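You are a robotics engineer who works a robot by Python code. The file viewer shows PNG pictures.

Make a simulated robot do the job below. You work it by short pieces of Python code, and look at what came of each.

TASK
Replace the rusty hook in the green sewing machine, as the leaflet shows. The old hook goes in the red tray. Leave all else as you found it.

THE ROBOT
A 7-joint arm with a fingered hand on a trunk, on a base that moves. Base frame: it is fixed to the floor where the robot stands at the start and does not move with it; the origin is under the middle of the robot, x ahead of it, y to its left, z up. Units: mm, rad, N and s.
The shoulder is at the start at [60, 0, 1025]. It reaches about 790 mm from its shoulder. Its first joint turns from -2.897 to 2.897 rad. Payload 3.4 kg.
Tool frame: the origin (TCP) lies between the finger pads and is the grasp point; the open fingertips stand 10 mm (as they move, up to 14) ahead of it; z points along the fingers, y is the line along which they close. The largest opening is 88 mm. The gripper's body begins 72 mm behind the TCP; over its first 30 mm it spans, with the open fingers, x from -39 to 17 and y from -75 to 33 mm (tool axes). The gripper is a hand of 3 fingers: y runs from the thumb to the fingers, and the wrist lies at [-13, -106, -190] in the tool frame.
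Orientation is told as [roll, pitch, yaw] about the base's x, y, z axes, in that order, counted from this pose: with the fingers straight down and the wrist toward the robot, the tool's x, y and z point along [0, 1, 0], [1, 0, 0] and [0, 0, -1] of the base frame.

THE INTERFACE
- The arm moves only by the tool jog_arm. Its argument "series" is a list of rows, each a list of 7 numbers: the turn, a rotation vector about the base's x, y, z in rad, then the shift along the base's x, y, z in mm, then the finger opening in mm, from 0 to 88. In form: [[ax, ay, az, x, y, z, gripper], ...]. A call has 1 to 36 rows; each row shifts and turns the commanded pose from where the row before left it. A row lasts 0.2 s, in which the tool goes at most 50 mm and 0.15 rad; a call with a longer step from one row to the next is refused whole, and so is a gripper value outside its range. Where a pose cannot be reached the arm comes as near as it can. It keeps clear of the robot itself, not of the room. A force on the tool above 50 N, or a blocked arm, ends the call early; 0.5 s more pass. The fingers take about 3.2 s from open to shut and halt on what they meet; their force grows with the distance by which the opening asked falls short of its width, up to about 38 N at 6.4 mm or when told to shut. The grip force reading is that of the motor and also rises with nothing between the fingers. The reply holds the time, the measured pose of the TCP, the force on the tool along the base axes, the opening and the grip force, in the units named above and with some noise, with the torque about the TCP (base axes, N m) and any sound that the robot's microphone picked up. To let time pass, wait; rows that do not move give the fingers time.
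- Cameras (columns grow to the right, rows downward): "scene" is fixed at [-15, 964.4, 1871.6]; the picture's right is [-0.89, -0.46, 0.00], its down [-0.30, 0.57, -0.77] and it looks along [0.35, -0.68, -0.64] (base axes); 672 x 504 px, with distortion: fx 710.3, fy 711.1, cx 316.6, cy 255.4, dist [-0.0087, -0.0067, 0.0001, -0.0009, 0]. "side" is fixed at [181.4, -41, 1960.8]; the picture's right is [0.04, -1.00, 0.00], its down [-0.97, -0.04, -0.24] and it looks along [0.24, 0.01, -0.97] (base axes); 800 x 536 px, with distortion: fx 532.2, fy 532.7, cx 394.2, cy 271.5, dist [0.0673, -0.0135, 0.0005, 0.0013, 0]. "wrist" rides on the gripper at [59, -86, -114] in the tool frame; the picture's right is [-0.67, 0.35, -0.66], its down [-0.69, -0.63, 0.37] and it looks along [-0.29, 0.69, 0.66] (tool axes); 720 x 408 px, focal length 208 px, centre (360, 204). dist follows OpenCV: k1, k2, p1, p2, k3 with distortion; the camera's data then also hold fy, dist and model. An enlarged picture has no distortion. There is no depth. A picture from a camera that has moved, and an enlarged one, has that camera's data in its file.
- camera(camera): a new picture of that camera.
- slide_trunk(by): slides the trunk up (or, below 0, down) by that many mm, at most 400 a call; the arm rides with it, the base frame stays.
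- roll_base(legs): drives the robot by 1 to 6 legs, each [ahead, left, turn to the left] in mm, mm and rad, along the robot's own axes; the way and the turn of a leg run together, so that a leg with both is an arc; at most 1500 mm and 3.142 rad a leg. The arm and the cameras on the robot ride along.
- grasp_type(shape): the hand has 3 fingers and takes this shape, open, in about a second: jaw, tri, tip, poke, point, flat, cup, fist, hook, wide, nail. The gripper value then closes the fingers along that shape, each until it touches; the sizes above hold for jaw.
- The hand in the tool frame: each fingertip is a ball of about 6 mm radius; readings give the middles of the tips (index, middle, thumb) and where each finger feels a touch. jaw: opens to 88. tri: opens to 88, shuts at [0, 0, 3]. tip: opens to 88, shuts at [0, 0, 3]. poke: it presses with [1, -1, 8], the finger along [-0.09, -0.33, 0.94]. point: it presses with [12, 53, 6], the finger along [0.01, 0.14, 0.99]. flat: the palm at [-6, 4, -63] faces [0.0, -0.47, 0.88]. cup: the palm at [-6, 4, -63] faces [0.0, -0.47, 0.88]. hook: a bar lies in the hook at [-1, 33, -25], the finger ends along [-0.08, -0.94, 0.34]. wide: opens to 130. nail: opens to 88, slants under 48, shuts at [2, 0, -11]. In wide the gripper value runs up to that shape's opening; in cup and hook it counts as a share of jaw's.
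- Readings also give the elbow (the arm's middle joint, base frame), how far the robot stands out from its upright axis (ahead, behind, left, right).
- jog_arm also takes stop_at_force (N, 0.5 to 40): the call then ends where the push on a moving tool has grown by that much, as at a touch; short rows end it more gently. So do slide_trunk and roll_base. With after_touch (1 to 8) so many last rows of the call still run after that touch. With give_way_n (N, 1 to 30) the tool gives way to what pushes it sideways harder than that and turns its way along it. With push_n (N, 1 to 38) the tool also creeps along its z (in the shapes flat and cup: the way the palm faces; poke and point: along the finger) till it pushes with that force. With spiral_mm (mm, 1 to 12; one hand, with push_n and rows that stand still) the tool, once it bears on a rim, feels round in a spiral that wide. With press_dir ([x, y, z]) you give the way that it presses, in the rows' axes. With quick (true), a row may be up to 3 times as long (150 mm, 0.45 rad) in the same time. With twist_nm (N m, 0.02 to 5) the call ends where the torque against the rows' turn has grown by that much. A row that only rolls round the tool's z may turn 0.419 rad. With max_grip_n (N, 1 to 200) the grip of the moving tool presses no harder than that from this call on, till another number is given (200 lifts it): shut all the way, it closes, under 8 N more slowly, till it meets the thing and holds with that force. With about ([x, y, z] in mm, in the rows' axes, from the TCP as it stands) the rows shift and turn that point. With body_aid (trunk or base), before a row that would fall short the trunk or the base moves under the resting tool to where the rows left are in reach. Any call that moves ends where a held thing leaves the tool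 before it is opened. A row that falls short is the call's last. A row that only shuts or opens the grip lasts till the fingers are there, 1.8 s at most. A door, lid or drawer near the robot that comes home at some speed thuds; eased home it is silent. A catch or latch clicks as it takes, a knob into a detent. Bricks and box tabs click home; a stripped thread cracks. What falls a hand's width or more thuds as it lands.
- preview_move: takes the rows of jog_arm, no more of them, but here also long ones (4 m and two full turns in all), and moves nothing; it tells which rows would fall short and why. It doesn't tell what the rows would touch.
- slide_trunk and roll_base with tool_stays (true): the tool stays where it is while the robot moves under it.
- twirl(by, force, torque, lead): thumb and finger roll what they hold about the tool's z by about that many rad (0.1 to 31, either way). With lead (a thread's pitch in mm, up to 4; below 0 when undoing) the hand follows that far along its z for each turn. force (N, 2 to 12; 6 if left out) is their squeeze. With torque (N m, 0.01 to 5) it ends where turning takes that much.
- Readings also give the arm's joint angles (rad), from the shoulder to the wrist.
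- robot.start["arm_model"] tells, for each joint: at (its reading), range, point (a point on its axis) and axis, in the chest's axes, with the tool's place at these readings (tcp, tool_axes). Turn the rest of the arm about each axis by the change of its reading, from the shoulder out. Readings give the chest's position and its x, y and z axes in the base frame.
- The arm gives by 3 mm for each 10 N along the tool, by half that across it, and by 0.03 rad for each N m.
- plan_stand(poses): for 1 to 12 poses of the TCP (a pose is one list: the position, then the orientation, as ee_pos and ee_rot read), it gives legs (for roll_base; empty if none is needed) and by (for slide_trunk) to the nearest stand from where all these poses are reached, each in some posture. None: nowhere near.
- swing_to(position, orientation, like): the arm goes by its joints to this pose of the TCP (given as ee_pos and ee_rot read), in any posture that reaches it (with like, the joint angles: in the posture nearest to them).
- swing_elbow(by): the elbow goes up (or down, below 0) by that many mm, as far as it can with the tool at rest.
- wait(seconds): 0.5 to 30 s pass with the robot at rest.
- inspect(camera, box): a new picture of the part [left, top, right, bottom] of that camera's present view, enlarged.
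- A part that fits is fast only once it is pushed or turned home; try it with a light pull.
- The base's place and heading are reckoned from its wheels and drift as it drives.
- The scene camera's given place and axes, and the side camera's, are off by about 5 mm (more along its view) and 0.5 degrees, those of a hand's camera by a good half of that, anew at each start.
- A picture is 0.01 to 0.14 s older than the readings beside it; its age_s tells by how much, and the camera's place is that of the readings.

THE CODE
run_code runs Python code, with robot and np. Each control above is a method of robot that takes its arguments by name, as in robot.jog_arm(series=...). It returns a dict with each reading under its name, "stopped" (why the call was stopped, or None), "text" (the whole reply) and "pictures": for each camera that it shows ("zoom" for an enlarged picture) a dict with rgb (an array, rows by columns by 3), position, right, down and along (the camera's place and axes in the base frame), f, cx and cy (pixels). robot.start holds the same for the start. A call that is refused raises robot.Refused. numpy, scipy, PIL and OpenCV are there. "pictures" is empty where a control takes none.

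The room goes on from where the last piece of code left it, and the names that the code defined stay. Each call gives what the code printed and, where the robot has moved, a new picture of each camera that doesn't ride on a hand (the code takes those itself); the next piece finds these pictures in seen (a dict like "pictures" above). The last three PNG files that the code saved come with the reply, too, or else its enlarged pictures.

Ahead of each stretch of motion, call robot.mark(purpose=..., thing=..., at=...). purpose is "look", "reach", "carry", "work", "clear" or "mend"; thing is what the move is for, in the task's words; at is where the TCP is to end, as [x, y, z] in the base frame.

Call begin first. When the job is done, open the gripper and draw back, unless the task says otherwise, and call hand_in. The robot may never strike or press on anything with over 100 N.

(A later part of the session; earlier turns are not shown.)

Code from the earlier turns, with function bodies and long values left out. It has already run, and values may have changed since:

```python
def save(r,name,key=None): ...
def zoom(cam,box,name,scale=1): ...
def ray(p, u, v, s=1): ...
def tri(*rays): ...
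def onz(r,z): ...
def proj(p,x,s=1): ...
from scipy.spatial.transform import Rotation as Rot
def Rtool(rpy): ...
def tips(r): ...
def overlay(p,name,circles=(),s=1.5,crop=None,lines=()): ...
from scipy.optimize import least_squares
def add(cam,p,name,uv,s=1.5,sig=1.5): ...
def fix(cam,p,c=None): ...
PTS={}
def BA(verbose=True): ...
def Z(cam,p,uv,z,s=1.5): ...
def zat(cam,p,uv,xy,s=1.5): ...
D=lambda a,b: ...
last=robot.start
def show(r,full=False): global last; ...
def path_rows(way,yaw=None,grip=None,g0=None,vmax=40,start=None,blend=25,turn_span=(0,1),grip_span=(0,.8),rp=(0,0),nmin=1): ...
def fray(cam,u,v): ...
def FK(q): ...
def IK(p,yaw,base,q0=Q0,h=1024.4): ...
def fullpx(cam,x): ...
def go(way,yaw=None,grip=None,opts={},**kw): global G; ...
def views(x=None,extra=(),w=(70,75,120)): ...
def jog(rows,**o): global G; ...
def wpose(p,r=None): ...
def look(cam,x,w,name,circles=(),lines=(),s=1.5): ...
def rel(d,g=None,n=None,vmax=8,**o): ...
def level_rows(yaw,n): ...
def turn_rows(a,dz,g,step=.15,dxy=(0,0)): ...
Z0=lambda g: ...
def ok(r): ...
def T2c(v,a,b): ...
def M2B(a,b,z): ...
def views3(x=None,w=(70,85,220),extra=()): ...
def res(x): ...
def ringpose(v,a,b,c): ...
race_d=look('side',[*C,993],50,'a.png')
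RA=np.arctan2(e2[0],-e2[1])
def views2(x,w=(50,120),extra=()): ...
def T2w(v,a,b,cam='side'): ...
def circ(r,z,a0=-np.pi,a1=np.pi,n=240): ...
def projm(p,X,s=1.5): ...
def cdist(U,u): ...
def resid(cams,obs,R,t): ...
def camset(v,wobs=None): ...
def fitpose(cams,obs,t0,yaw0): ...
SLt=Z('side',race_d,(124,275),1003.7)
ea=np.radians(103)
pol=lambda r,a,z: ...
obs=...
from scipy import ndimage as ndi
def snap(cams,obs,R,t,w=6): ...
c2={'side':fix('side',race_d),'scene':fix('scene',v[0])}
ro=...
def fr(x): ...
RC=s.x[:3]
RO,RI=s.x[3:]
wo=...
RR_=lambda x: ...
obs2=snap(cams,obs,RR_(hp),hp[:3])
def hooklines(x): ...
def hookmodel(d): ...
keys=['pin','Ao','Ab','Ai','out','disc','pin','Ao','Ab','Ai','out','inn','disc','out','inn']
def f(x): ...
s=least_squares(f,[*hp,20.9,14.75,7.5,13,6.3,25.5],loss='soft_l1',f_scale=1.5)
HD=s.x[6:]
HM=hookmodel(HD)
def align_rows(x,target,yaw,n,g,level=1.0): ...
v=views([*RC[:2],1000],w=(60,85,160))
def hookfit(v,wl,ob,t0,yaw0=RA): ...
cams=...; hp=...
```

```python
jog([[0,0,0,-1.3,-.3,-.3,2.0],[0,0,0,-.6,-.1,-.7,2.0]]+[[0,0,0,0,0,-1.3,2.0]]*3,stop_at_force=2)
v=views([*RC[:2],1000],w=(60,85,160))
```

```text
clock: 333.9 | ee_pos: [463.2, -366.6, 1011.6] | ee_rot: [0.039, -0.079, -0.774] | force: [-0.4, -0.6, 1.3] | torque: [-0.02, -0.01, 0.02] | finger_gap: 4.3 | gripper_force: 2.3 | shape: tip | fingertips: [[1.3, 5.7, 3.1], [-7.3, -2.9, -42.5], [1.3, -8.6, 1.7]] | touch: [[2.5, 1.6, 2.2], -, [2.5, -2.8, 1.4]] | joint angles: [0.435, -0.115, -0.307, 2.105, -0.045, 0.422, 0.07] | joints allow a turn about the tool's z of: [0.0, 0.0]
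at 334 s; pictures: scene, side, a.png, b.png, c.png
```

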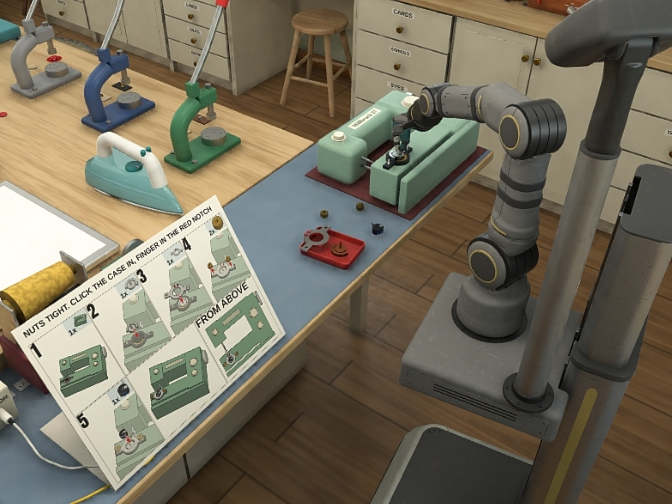

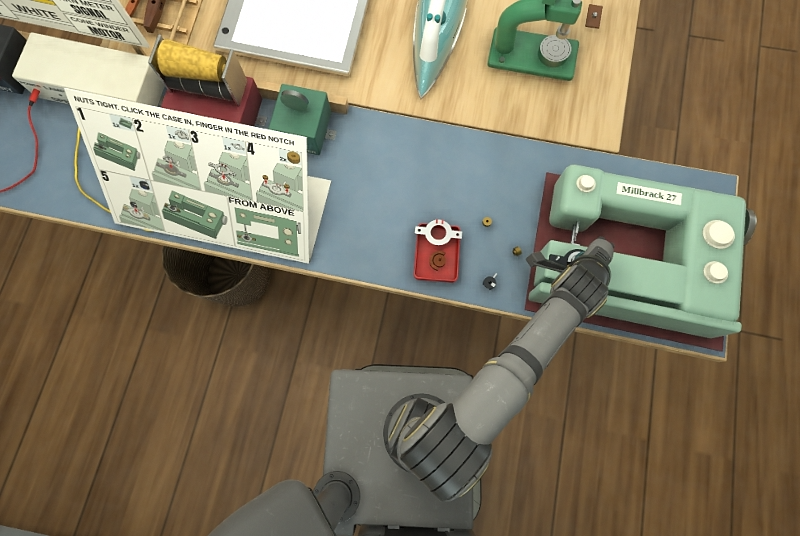

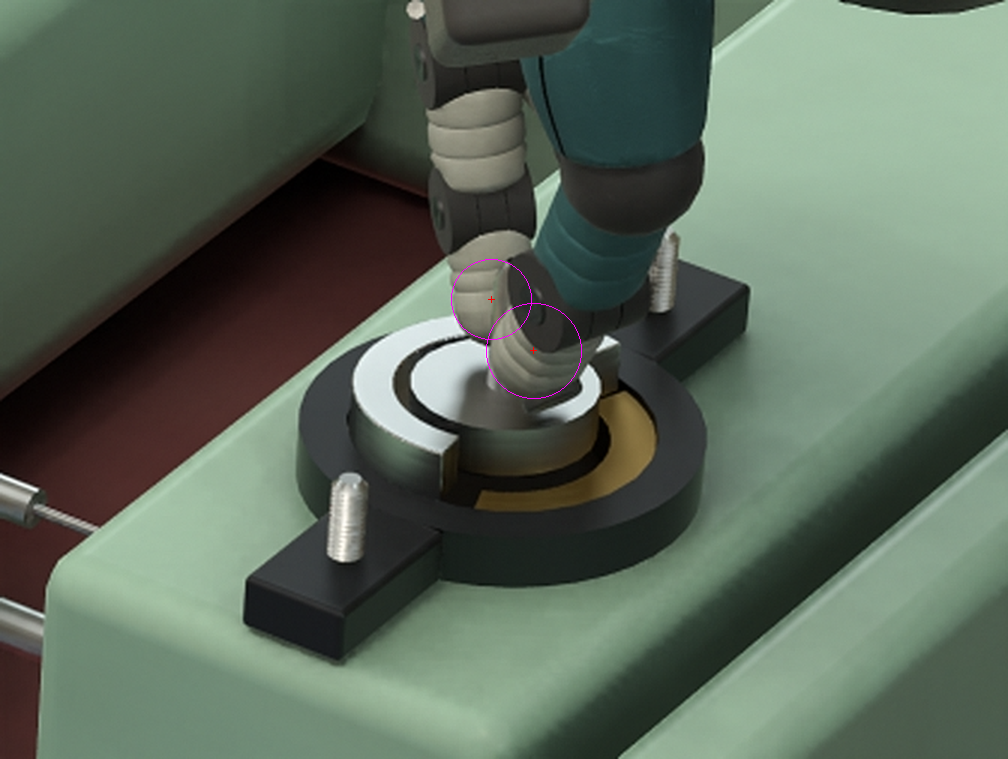

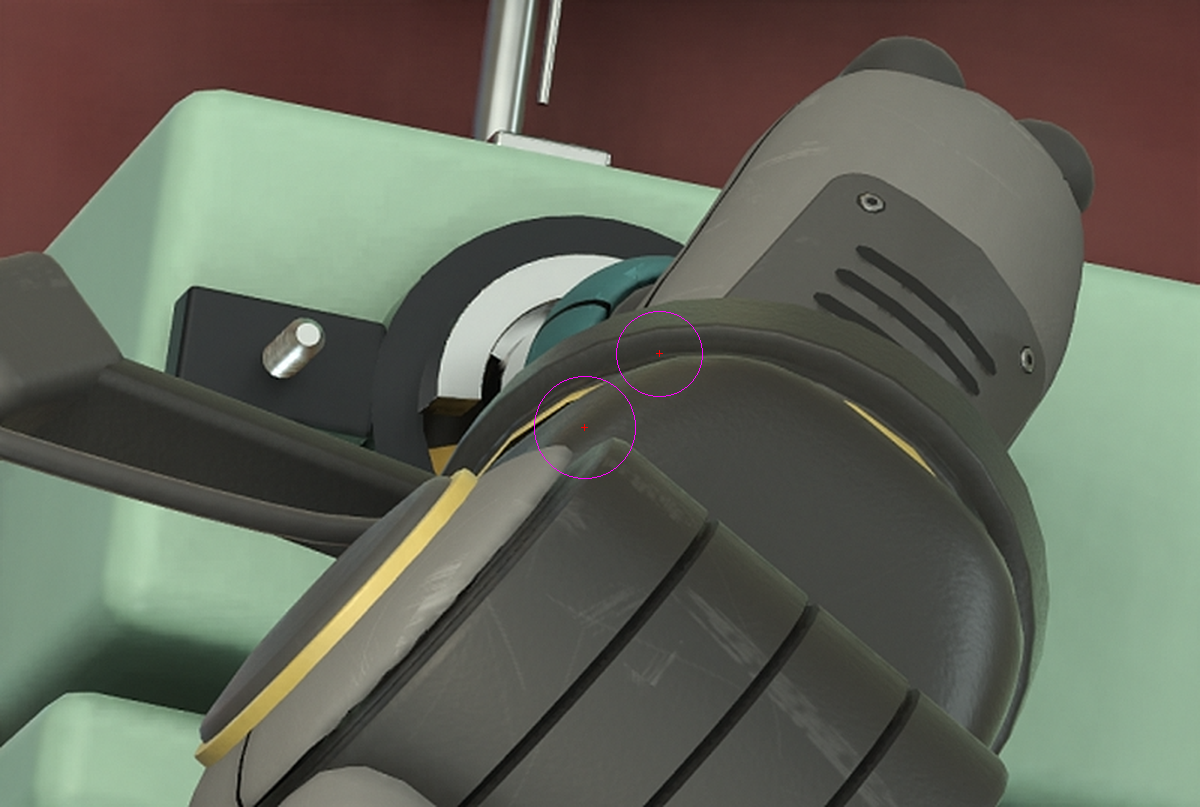

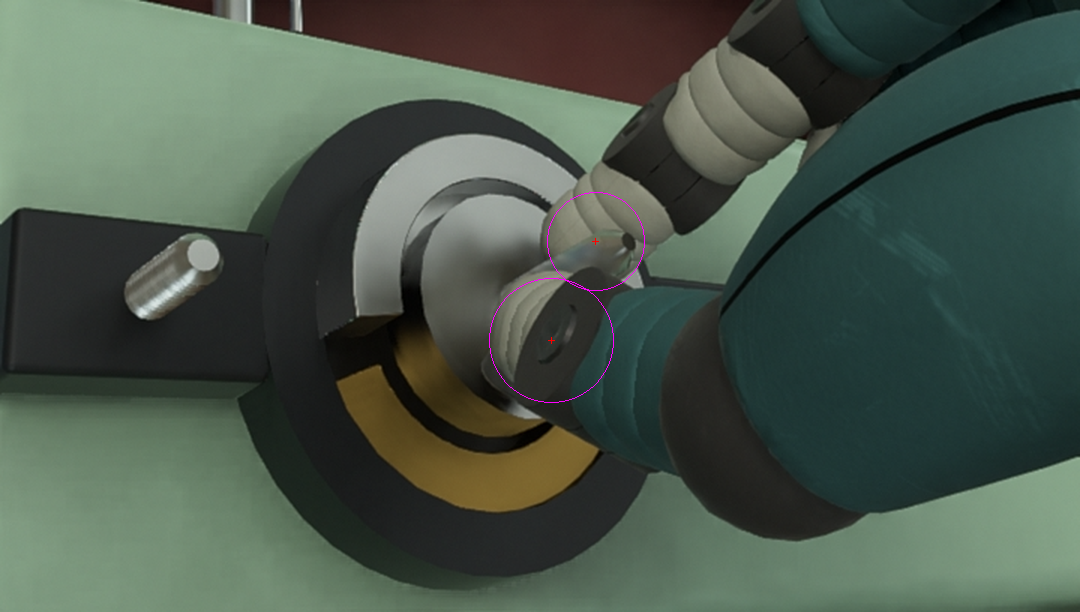

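```python
hp,cams=hookfit(v,((203,254),[(432,99),(320,147),(370,112),(283,203),(625,500)]),
[('scene','Ao',(441,453)),('scene','Ab',(441,498)),('scene','Ai',(458,437)),('scene','Bo',(618,342)),('scene','Bi',(596,350)),('scene','out',[(352,383),(378,343),(420,321)]),('scene','disc',[(411,380),(601,385),(505,430),(450,340)]),
('wrist','pin',(628,241)),('wrist','Ao',(358,318)),('wrist','Ab',(322,337)),('wrist','Ai',(403,313)),('wrist','out',[(475,134),(405,158),(362,220),(555,154)]),('wrist','inn',[(485,178),(402,265)]),('wrist','disc',[(421,275),(495,194)]),
('side','Ao',(437,397)),('side','Ai',(481,398)),('side','Ab',(419,412)),('side','out',[(450,338),(495,282),(580,254),(535,261)]),('side','inn',[(495,345),(540,306)])],[464,-366,992])
```

```text
wrist shift [-1.446  0.301  1.601] 1.6011514277132495
wrist shift [-1.154 -0.312  0.636] 1.1537922629405972
pose [ 463.6   -364.946  991.903    0.031    0.026   -0.252] res [ 2.2  0.3 -0.8  1.5  1.7 -1.8  3.  -1.4 -5.6  2.4  0.6 -2.6 -0.8 -0.1
  0.4  3.4 -0.8 -1.5  1.2 -0.3 -2.5 -1.1  0.9 -0.7 -0.7  1.  -1.3 -0.2
  8.4  0.3 -2.2  1.8 -0.2  1.9 -0.9  0.5  1.3  1.2  0.4 -0.1 -0.2  0.3
  0.6  0.3 -0.9]
pose [ 463.661 -364.749  991.909    0.038    0.028   -0.246] res [ 2.2 -0.  -0.8  1.4  1.5 -2.   1.4 -0.7 -7.   3.1 -1.  -1.1 -1.3 -0.5
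  0.5  3.2 -3.4 -1.8  0.3 -0.6 -2.3 -1.8  1.3 -1.2 -0.7  0.9  1.   0.9
  5.2  0.8 -1.3  1.3 -1.   1.2 -0.8 -0.3  1.1  0.   0.5  0.6  0.6 -0.5
  0.2  1.2  0.1]
off [-0.393  1.221 -0.1  ] yaw off -0.07246887452692222
at 334 s; pictures: none, as the robot has not moved
```

```python
jog([[0,0,.03,0,-.7,.4,2.0],[0,0,.03,0,-.6,0,2.0],Z0(2.0)]+[[0,0,0,0,0,-1.0,2.0]]*2,stop_at_force=2.5)
v=views([*RC[:2],1000],w=(60,85,160))
```

```text
clock: 335.6 | ee_pos: [462.6, -368.9, 1007.9] | ee_rot: [0.04, -0.08, -0.715] | force: [-0.8, -0.8, 1.8] | torque: [0.0, 0.01, -0.01] | finger_gap: 3.7 | gripper_force: 2.3 | shape: tip | fingertips: [[1.3, 5.7, 3.1], [-7.3, -2.9, -42.5], [0.4, -8.4, 2.4]] | touch: [[0.6, 1.5, 2.4], -, [1.9, -5.0, 3.5]] | joint angles: [0.4, -0.106, -0.368, 2.105, 0.093, 0.415, -0.124] | joints allow a turn about the tool's z of: [0.0, 0.0]
at 336 s; pictures: scene, side, a.png, b.png, c.png
```

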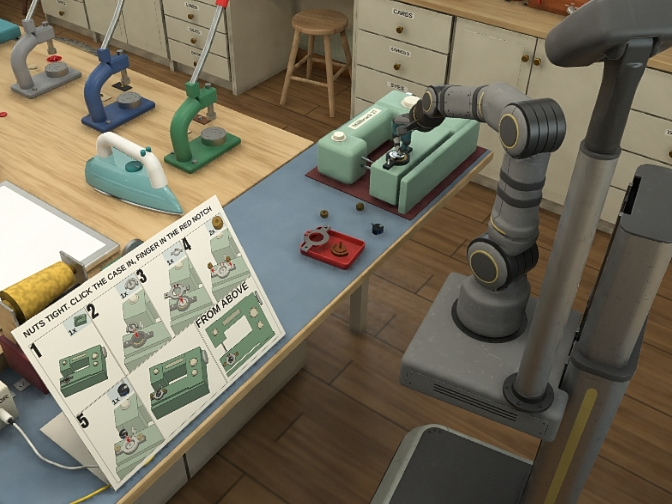

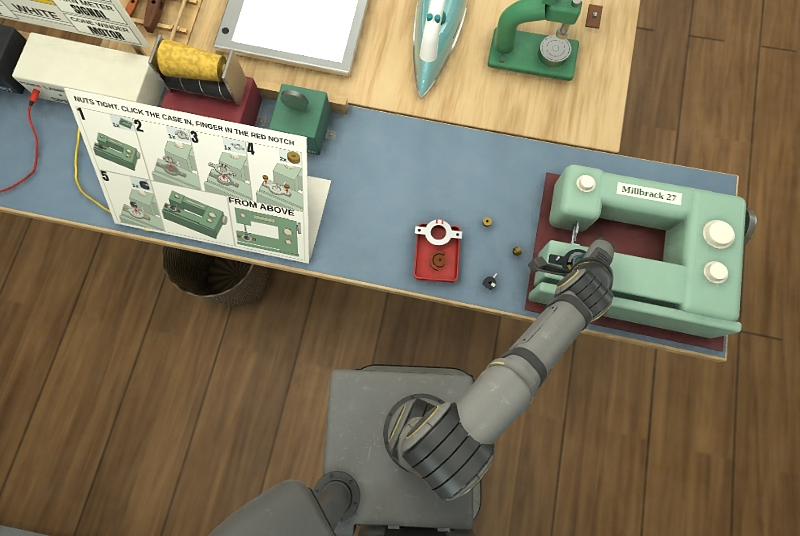

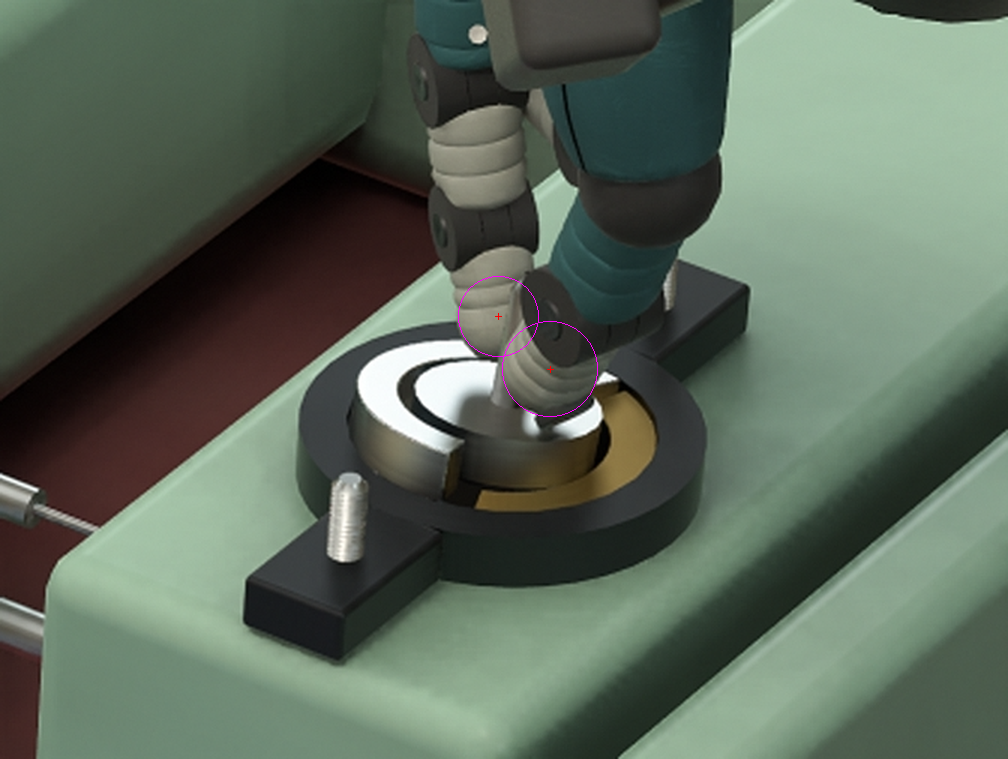

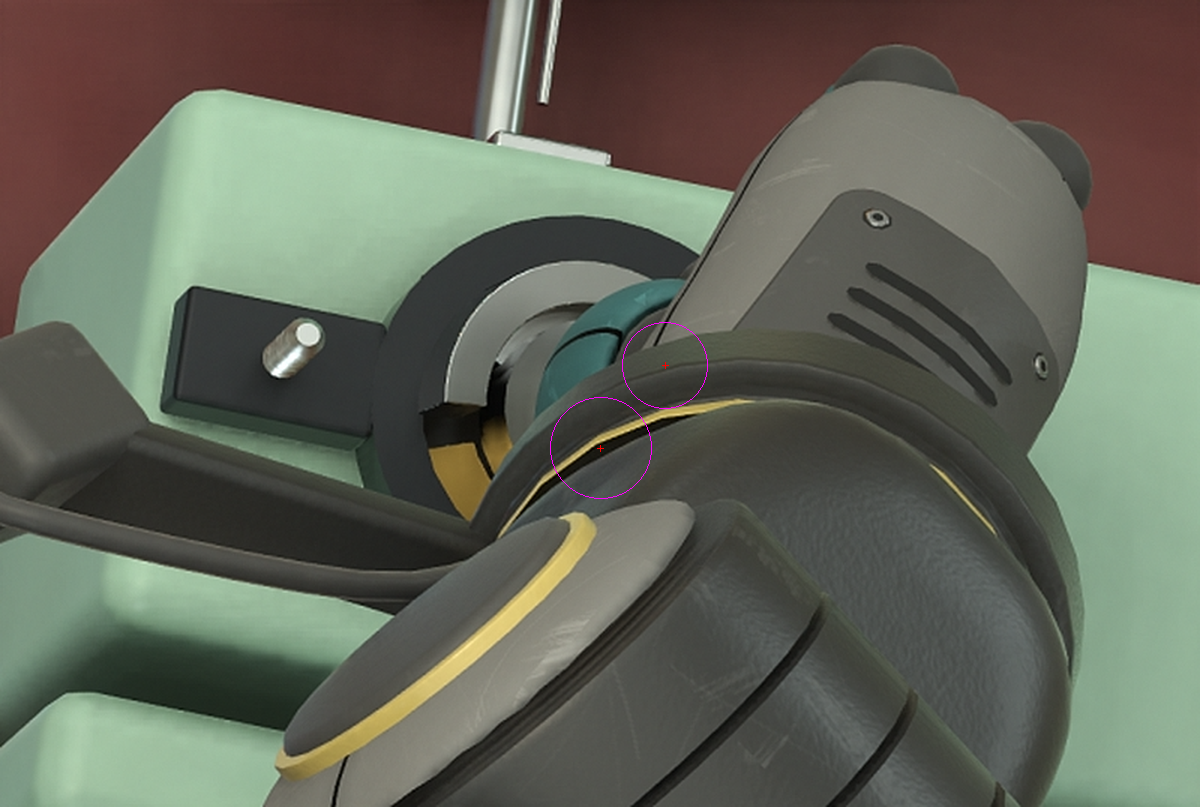

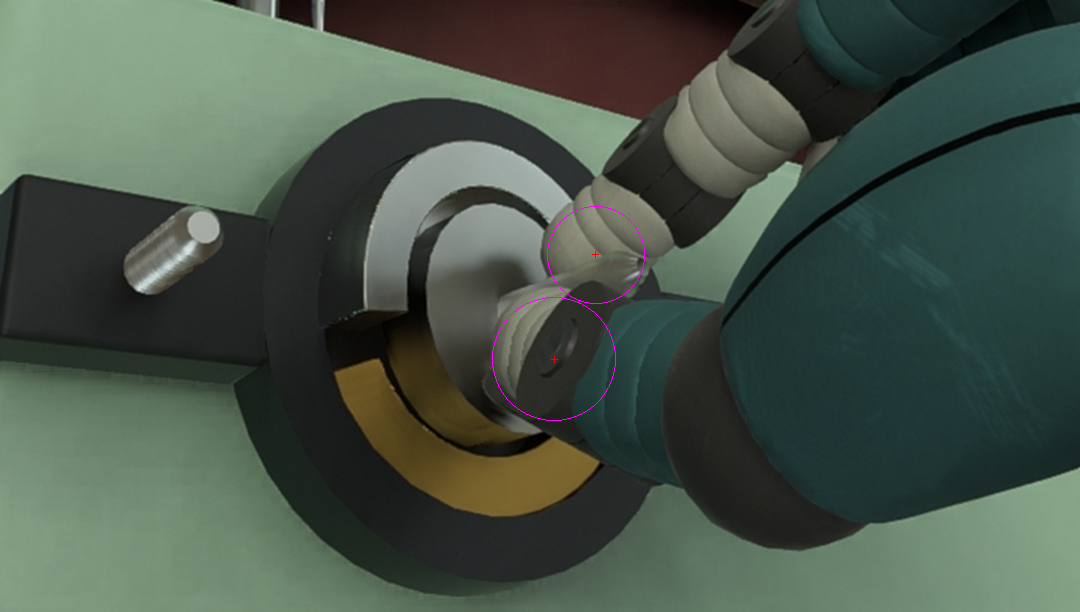

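```python
jog([[0,0,.02,0,0,1.5,2.0],[0,0,.02,0,0,1.5,2.0]])
v=views([*RC[:2],1000],w=(60,85,160))
```

```text
clock: 336.5 | ee_pos: [462.7, -367.5, 1009.0] | ee_rot: [0.041, -0.079, -0.676] | force: [0.1, -0.4, -0.1] | torque: [0.02, -0.01, 0.0] | finger_gap: 2.7 | gripper_force: 2.1 | shape: tip | fingertips: [[1.3, 5.7, 3.1], [-7.3, -2.9, -42.5], [0.4, -8.4, 2.4]] | touch: [[1.1, 2.2, 3.4], -, [1.3, -3.0, 3.2]] | joint angles: [0.382, -0.108, -0.398, 2.1, 0.166, 0.428, -0.232] | joints allow a turn about the tool's z of: [0.0, 0.0]
at 337 s; pictures: scene, side, a.png, b.png, c.png
```

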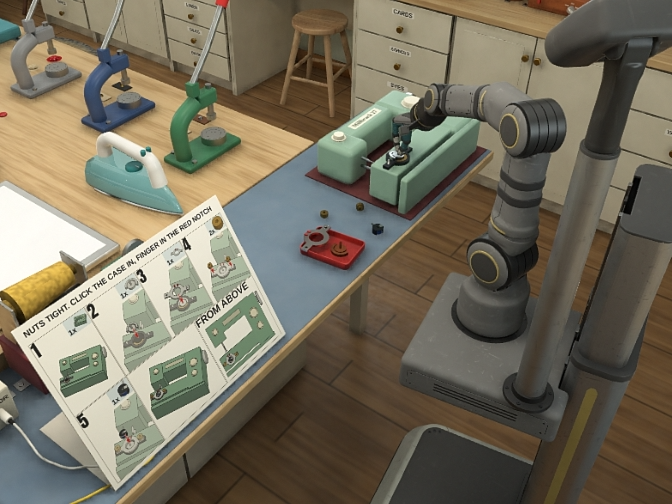

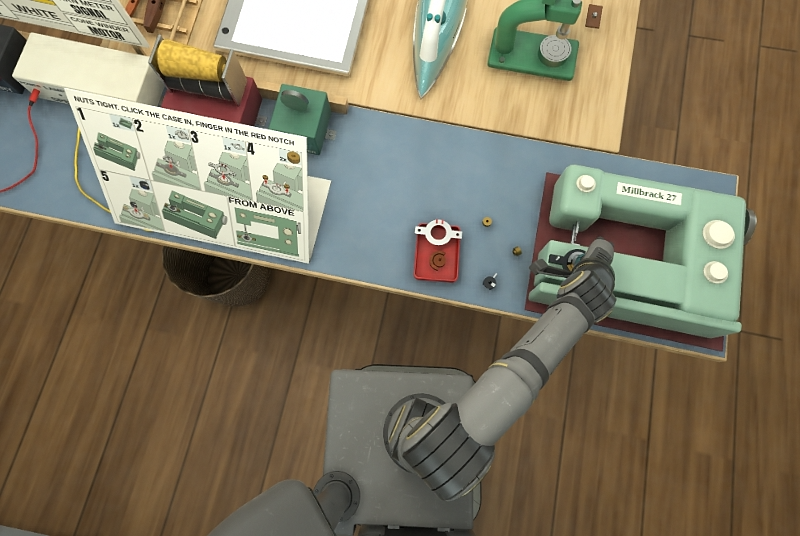

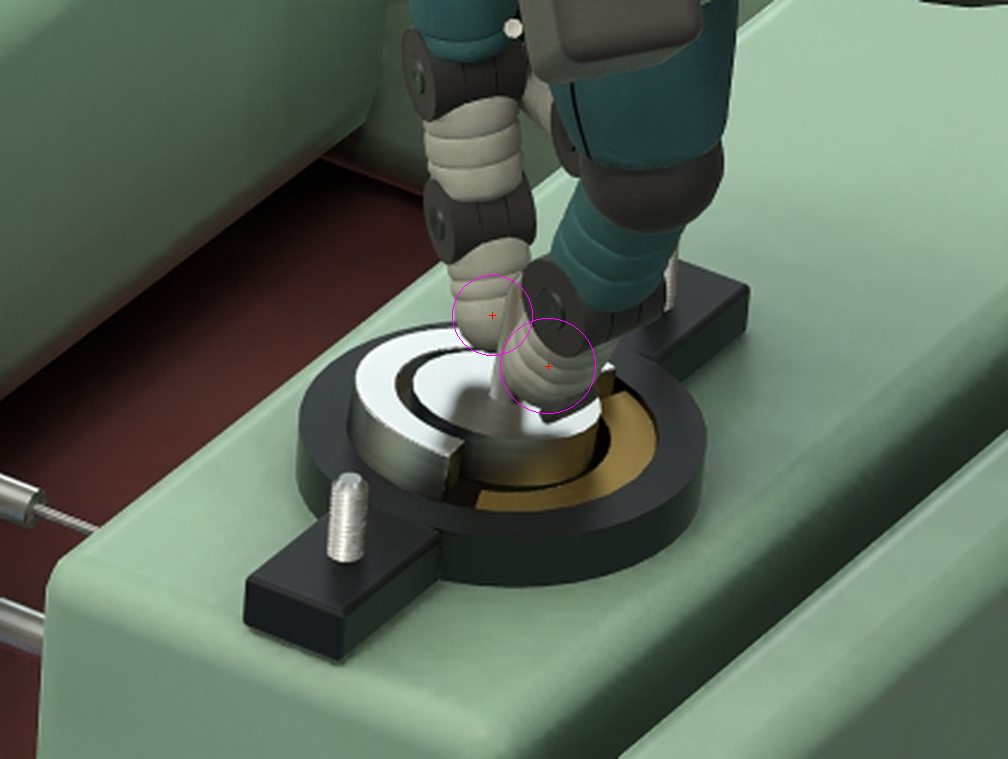

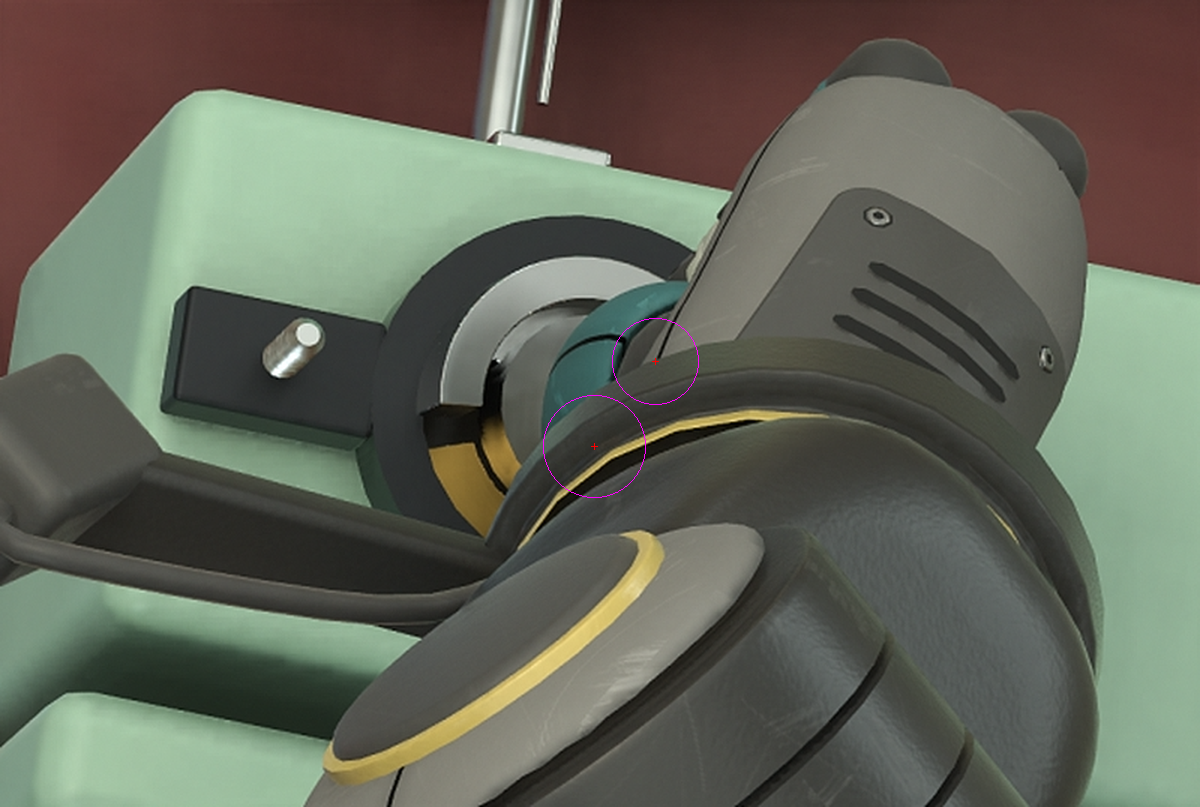

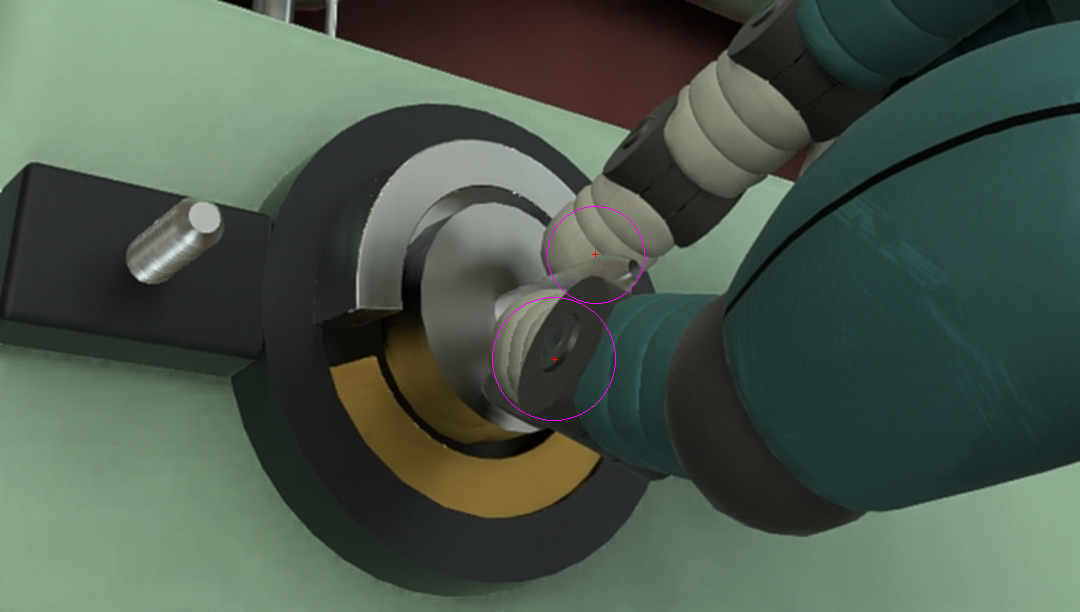

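```python
hp,cams=hookfit(v,((204,217),[(430,103),(320,152),(370,116),(283,205),(625,503)]),
[('scene','Ao',(447,456)),('scene','Ab',(443,499)),('scene','Ai',(463,439)),('scene','Bo',(614,367)),('scene','out',[(355,380),(378,345),(430,329)]),('scene','disc',[(412,385),(601,405),(505,438),(450,354)]),
('wrist','pin',(634,268)),('wrist','Ao',(358,308)),('wrist','Ab',(318,326)),('wrist','Ai',(402,307)),('wrist','out',[(470,139),(402,166),(364,225),(555,176)]),('wrist','inn',[(480,185),(403,265)]),('wrist','disc',[(420,290),(490,202)]),
('side','Ao',(440,403)),('side','Ai',(484,405)),('side','Ab',(420,414)),('side','out',[(450,342),(495,284),(580,256),(535,263),(650,273)]),('side','inn',[(497,348),(580,298)])],[464,-366,991])
rows=align_rows(hp,[RC[0]-.3,RC[1],993.2],RA,3,2.0)
jog(rows)
v=views([*RC[:2],1000],w=(60,85,160))
```

```text
wrist shift [-1.9    0.688  3.627] 3.6270667981749525
wrist shift [-1.995  0.617  3.742] 3.7418528332364818
pose [ 464.173 -364.628  989.767    0.128   -0.057   -0.214] res [ 3.8 -1.9 -1.2  2.3  2.4  0.1  0.6  0.2 -0.2 -0.5  0.2  1.8  0.8  4.3
 -3.9 -6.5 -1.  -0.6 -1.7 -3.  -2.8 -3.1  1.   1.2 -0.9  1.3  3.9 -0.4
 -2.8  1.  -0.8  3.   0.4 -0.1  0.9 -1.2  0.8  3.4  1.4 -0.4  0.6 -1.7
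  0.8 -0.6]
pose [ 464.196 -364.658  989.742    0.129   -0.058   -0.213] res [ 3.9 -1.9 -1.1  2.3  2.4  0.1  0.5  0.3 -0.4 -1.1  0.2  0.8  0.1  8.3
 -3.1 -6.4 -0.9 -0.4 -1.7 -2.9 -2.8 -2.9  1.   0.9  0.4  0.5  4.8  0.
 -2.4  0.6 -1.1  3.2  0.4  0.1  0.9 -1.   0.8  3.1  1.5 -0.7  0.5 -1.4
  0.2 -0.4]
off [ 0.141  1.313 -2.267] yaw off -0.039760120736596655
turn [-0.13   0.055  0.04 ] shift [0.694 1.177 3.718]
clock: 337.7 | ee_pos: [463.1, -367.0, 1013.3] | ee_rot: [-0.098, -0.109, -0.624] | force: [0.2, 0.1, -0.3] | torque: [-0.02, 0.0, 0.03] | finger_gap: 3.2 | gripper_force: 2.1 | shape: tip | fingertips: [[1.3, 5.7, 3.1], [-7.3, -2.9, -42.5], [0.4, -8.4, 2.4]] | touch: [[1.3, 1.0, 3.6], -, [1.0, -3.1, 3.0]] | joint angles: [0.426, -0.131, -0.291, 2.124, -0.11, 0.386, -0.049] | joints allow a turn about the tool's z of: [0.0, 0.0]
at 338 s; pictures: scene, side, a.png, b.png, c.png
```

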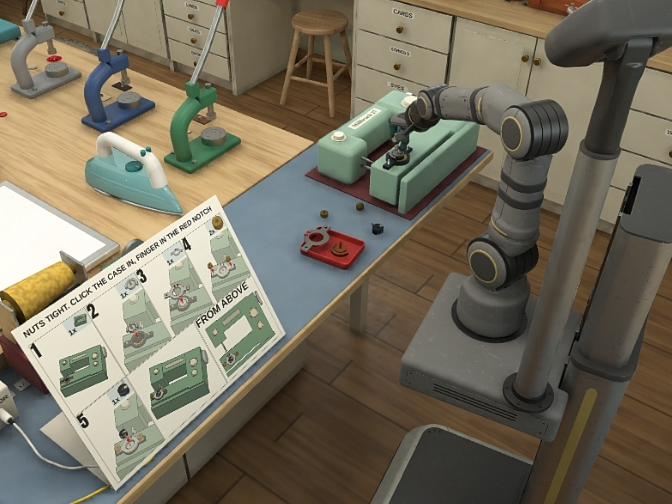

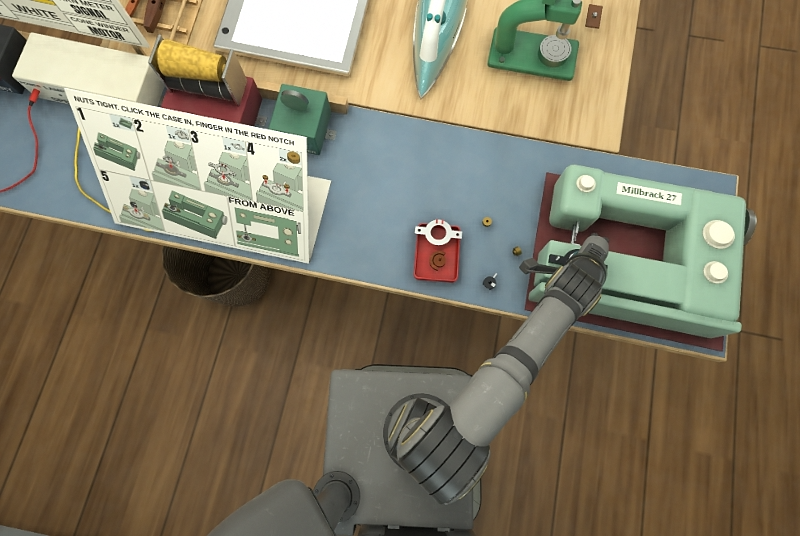

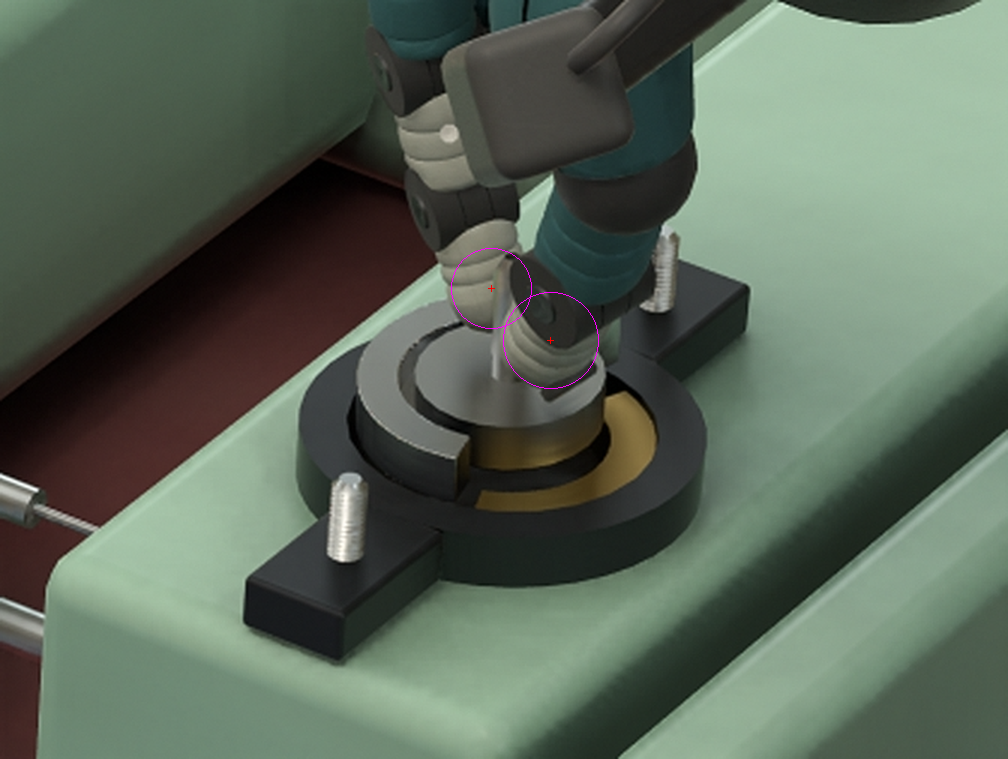

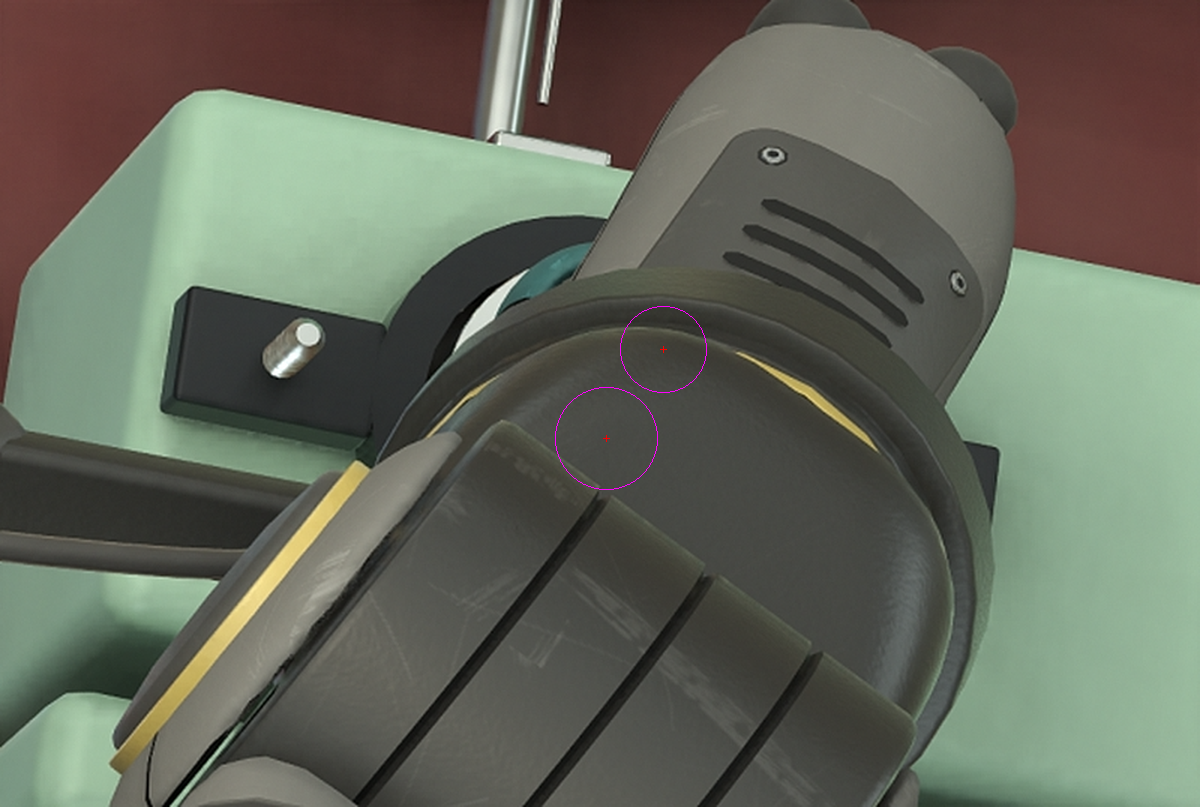

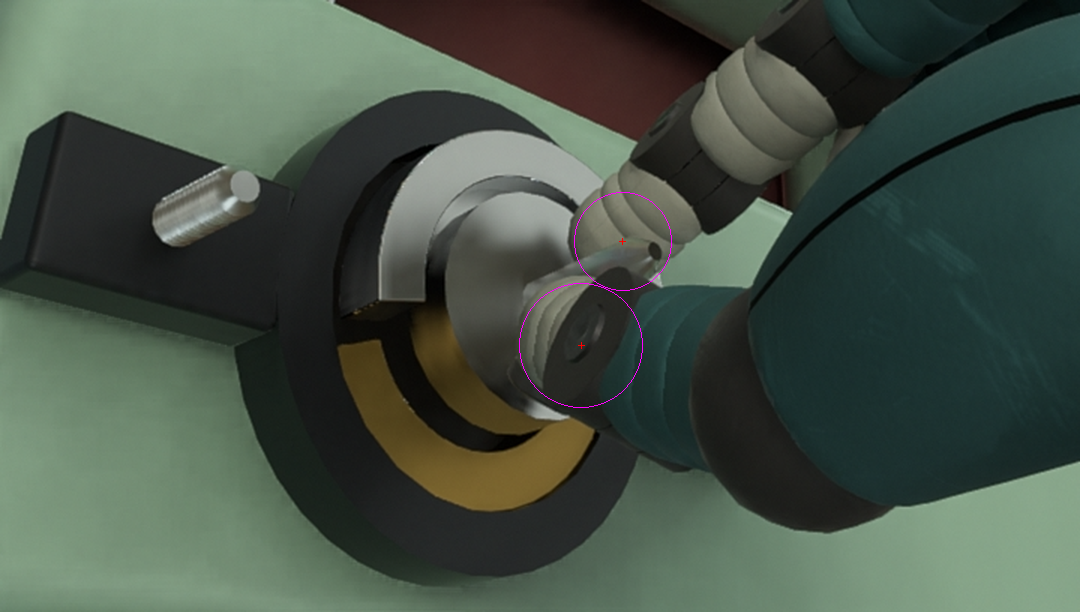

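```python
hp,cams=hookfit(v,((244,186),[(440,90),(335,133),(385,101),(296,185),(615,490)]),
[('scene','Ao',(456,458)),('scene','Ab',(455,500)),('scene','Ai',(469,439)),('scene','out',[(357,380),(380,332),(435,303)]),('scene','disc',[(414,373),(605,378),(505,427),(455,330)]),
('wrist','pin',(654,250)),('wrist','Ao',(381,300)),('wrist','Ab',(343,317)),('wrist','Ai',(425,301)),('wrist','out',[(495,130),(425,154),(387,215),(580,162)]),('wrist','inn',[(505,176),(427,255)]),('wrist','disc',[(445,280),(520,192)]),
('side','out',[(460,337),(500,286),(522,272)])],[464,-366,993])
print('A',RR_(hp)@HM['Ab']+hp[:3]-RC,'B',RR_(hp)@pol(20.9,-ea,0)+hp[:3]-RC)
```

```text
wrist shift [-0.609  0.402  1.697] 2.165109738706188
wrist shift [-0.263 -0.112  0.744] 0.7437682349837957
pose [ 463.782 -367.185  992.264   -0.05     0.034   -0.179] res [ 0.2 -0.3  0.3  1.9  1.1 -2.8 -1.3 -0.3  0.2 -0.6  2.   2.8 -2.3 -1.3
  1.2 -0.6 -1.  -2.3  1.1 -1.  -0.9  0.7  2.2  1.5  2.2 -1.  -1.9  1.3
 -0.6  1.   0.8  0.3]
pose [ 463.765 -367.151  992.457   -0.056    0.032   -0.179] res [ 0.2 -0.3  0.3  1.7  1.1 -3.  -0.4 -0.2  0.4 -0.9  1.8  2.8 -2.  -1.3
  1.2 -0.9 -1.  -2.2  1.  -1.1 -0.9  0.3  1.   1.2  1.2 -0.4 -1.3  1.9
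 -0.5  1.6  0.3  0.3]
off [-0.289 -1.18   0.449] yaw off -0.006126407229634978
A [-1.299 19.66  -0.698] B [ -8.527 -20.341   1.796]
at 338 s; pictures: none, as the robot has not moved
```

```python
jog([[0,0,0,.1,.8,-.6,2.0],[0,0,0,.1,.6,-.6,2.0]]+[[0,0,0,0,0,-1.2,2.0]]*4,stop_at_force=2.5)
v=views([*RC[:2],1000],w=(60,85,160))
```

```text
clock: 339.3 | ee_pos: [462.6, -366.1, 1008.8] | ee_rot: [-0.098, -0.109, -0.624] | force: [0.2, -0.4, -1.4] | torque: [0.0, 0.01, 0.0] | finger_gap: 3.7 | gripper_force: 2.3 | shape: tip | fingertips: [[1.3, 5.7, 3.1], [-7.3, -2.9, -42.5], [0.4, -8.4, 2.4]] | touch: [[1.0, 2.3, 2.8], -, [0.6, -2.9, 2.9]] | joint angles: [0.426, -0.127, -0.29, 2.135, -0.112, 0.37, -0.044] | joints allow a turn about the tool's z of: [0.0, 0.0]
at 339 s; pictures: scene, side, a.png, b.png, c.png
```

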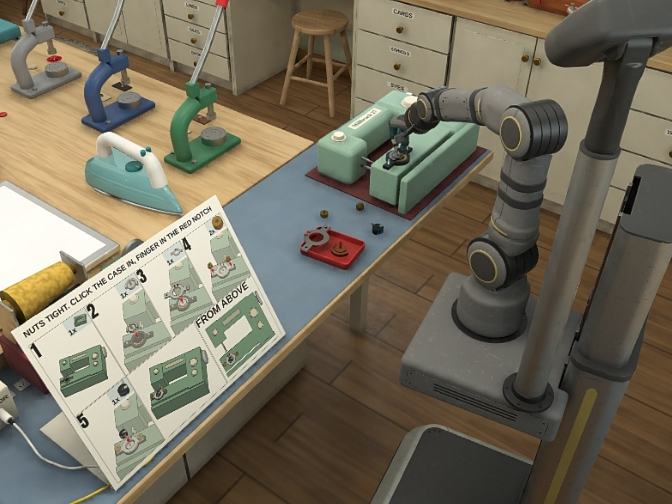

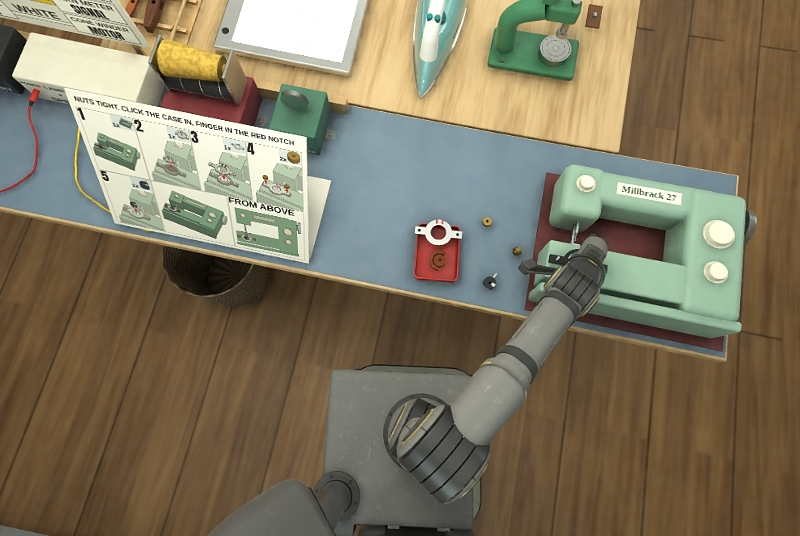

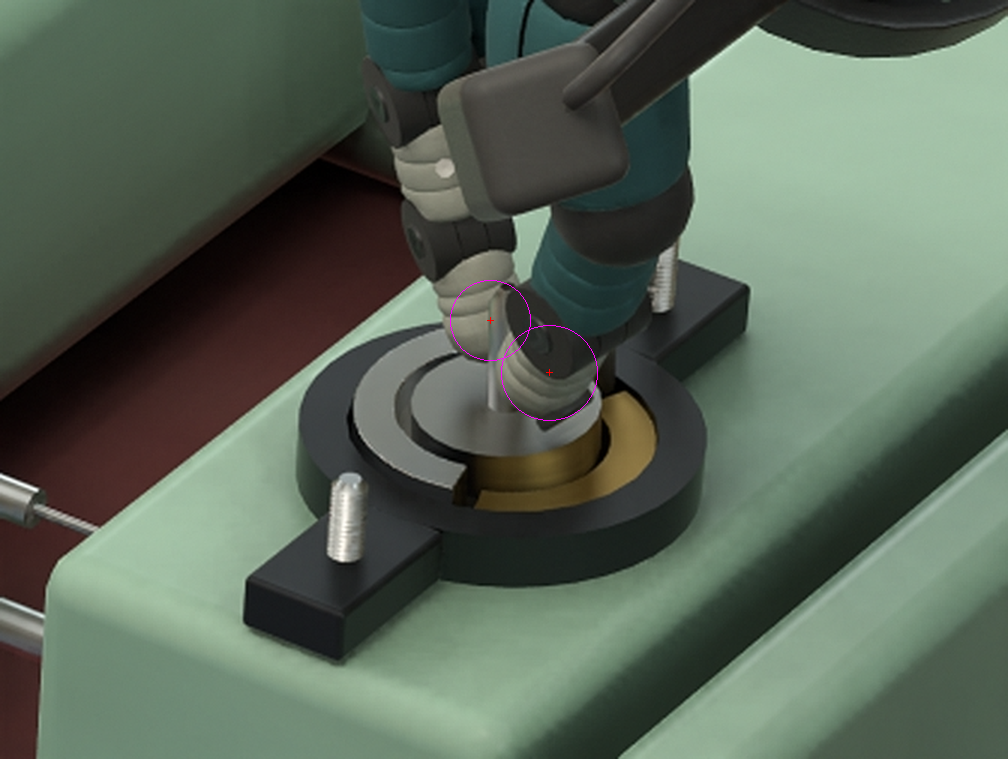

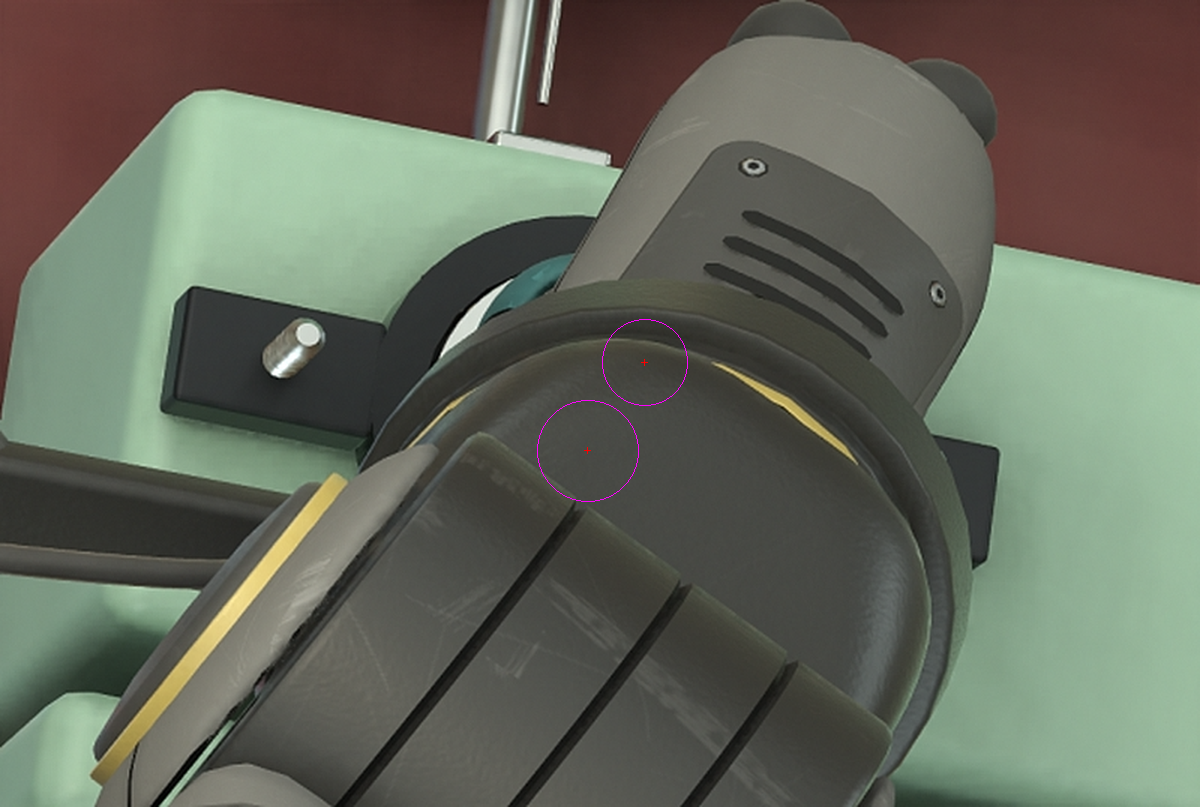

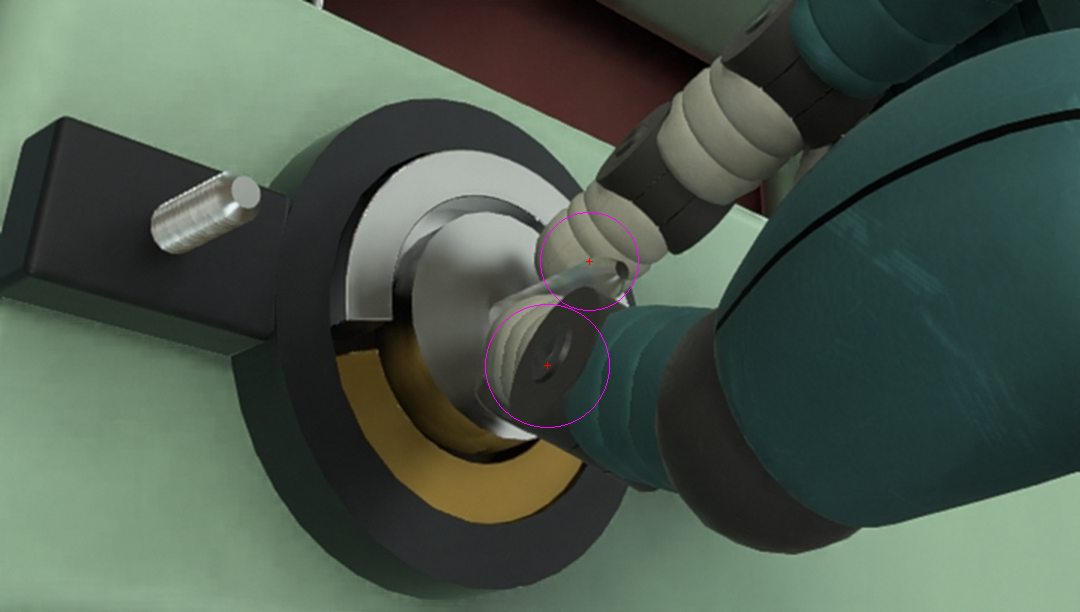

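```python
jog([[.01,0,0,0,-.2,-1.0,2.0]]*3,stop_at_force=2.5)
robot.mark(purpose='clear',thing='new hook',at=[464,-366,1035])
jog([Z0(16),[0,0,0,0,0,5,20],[0,0,0,0,0,10,26],[0,0,0,0,0,13,32]])
v=views([*RC[:2],1000],w=(60,85,160),extra=[(PTS['pin'],1)])
```

```text
clock: 340.5 | ee_pos: [464.1, -366.0, 1004.4] | ee_rot: [-0.068, -0.097, -0.627] | force: [0.1, -0.4, -0.1] | torque: [0.0, -0.01, -0.03] | finger_gap: 3.7 | gripper_force: 2.5 | shape: tip | fingertips: [[1.3, 5.7, 3.1], [-7.3, -2.9, -42.5], [0.4, -8.4, 2.4]] | touch: [[0.9, 2.1, 3.8], -, [1.2, -2.6, 1.3]] | joint angles: [0.408, -0.113, -0.323, 2.126, -0.033, 0.379, -0.108] | joints allow a turn about the tool's z of: [0.0, 0.0]
clock: 343.0 | ee_pos: [463.9, -367.0, 1033.0] | ee_rot: [-0.067, -0.097, -0.628] | force: [0.0, -0.3, -0.4] | torque: [-0.01, -0.03, 0.0] | finger_gap: 30.0 | gripper_force: 0.0 | shape: tip | fingertips: [[-0.2, 22.4, 4.6], [-7.0, -2.5, -39.3], [0.6, -22.8, 1.6]] | joint angles: [0.41, -0.145, -0.312, 2.059, -0.052, 0.476, -0.093] | joints allow a turn about the tool's z of: [0.0, 0.0]
at 343 s; pictures: scene, side, a.png, b.png, c.png
```

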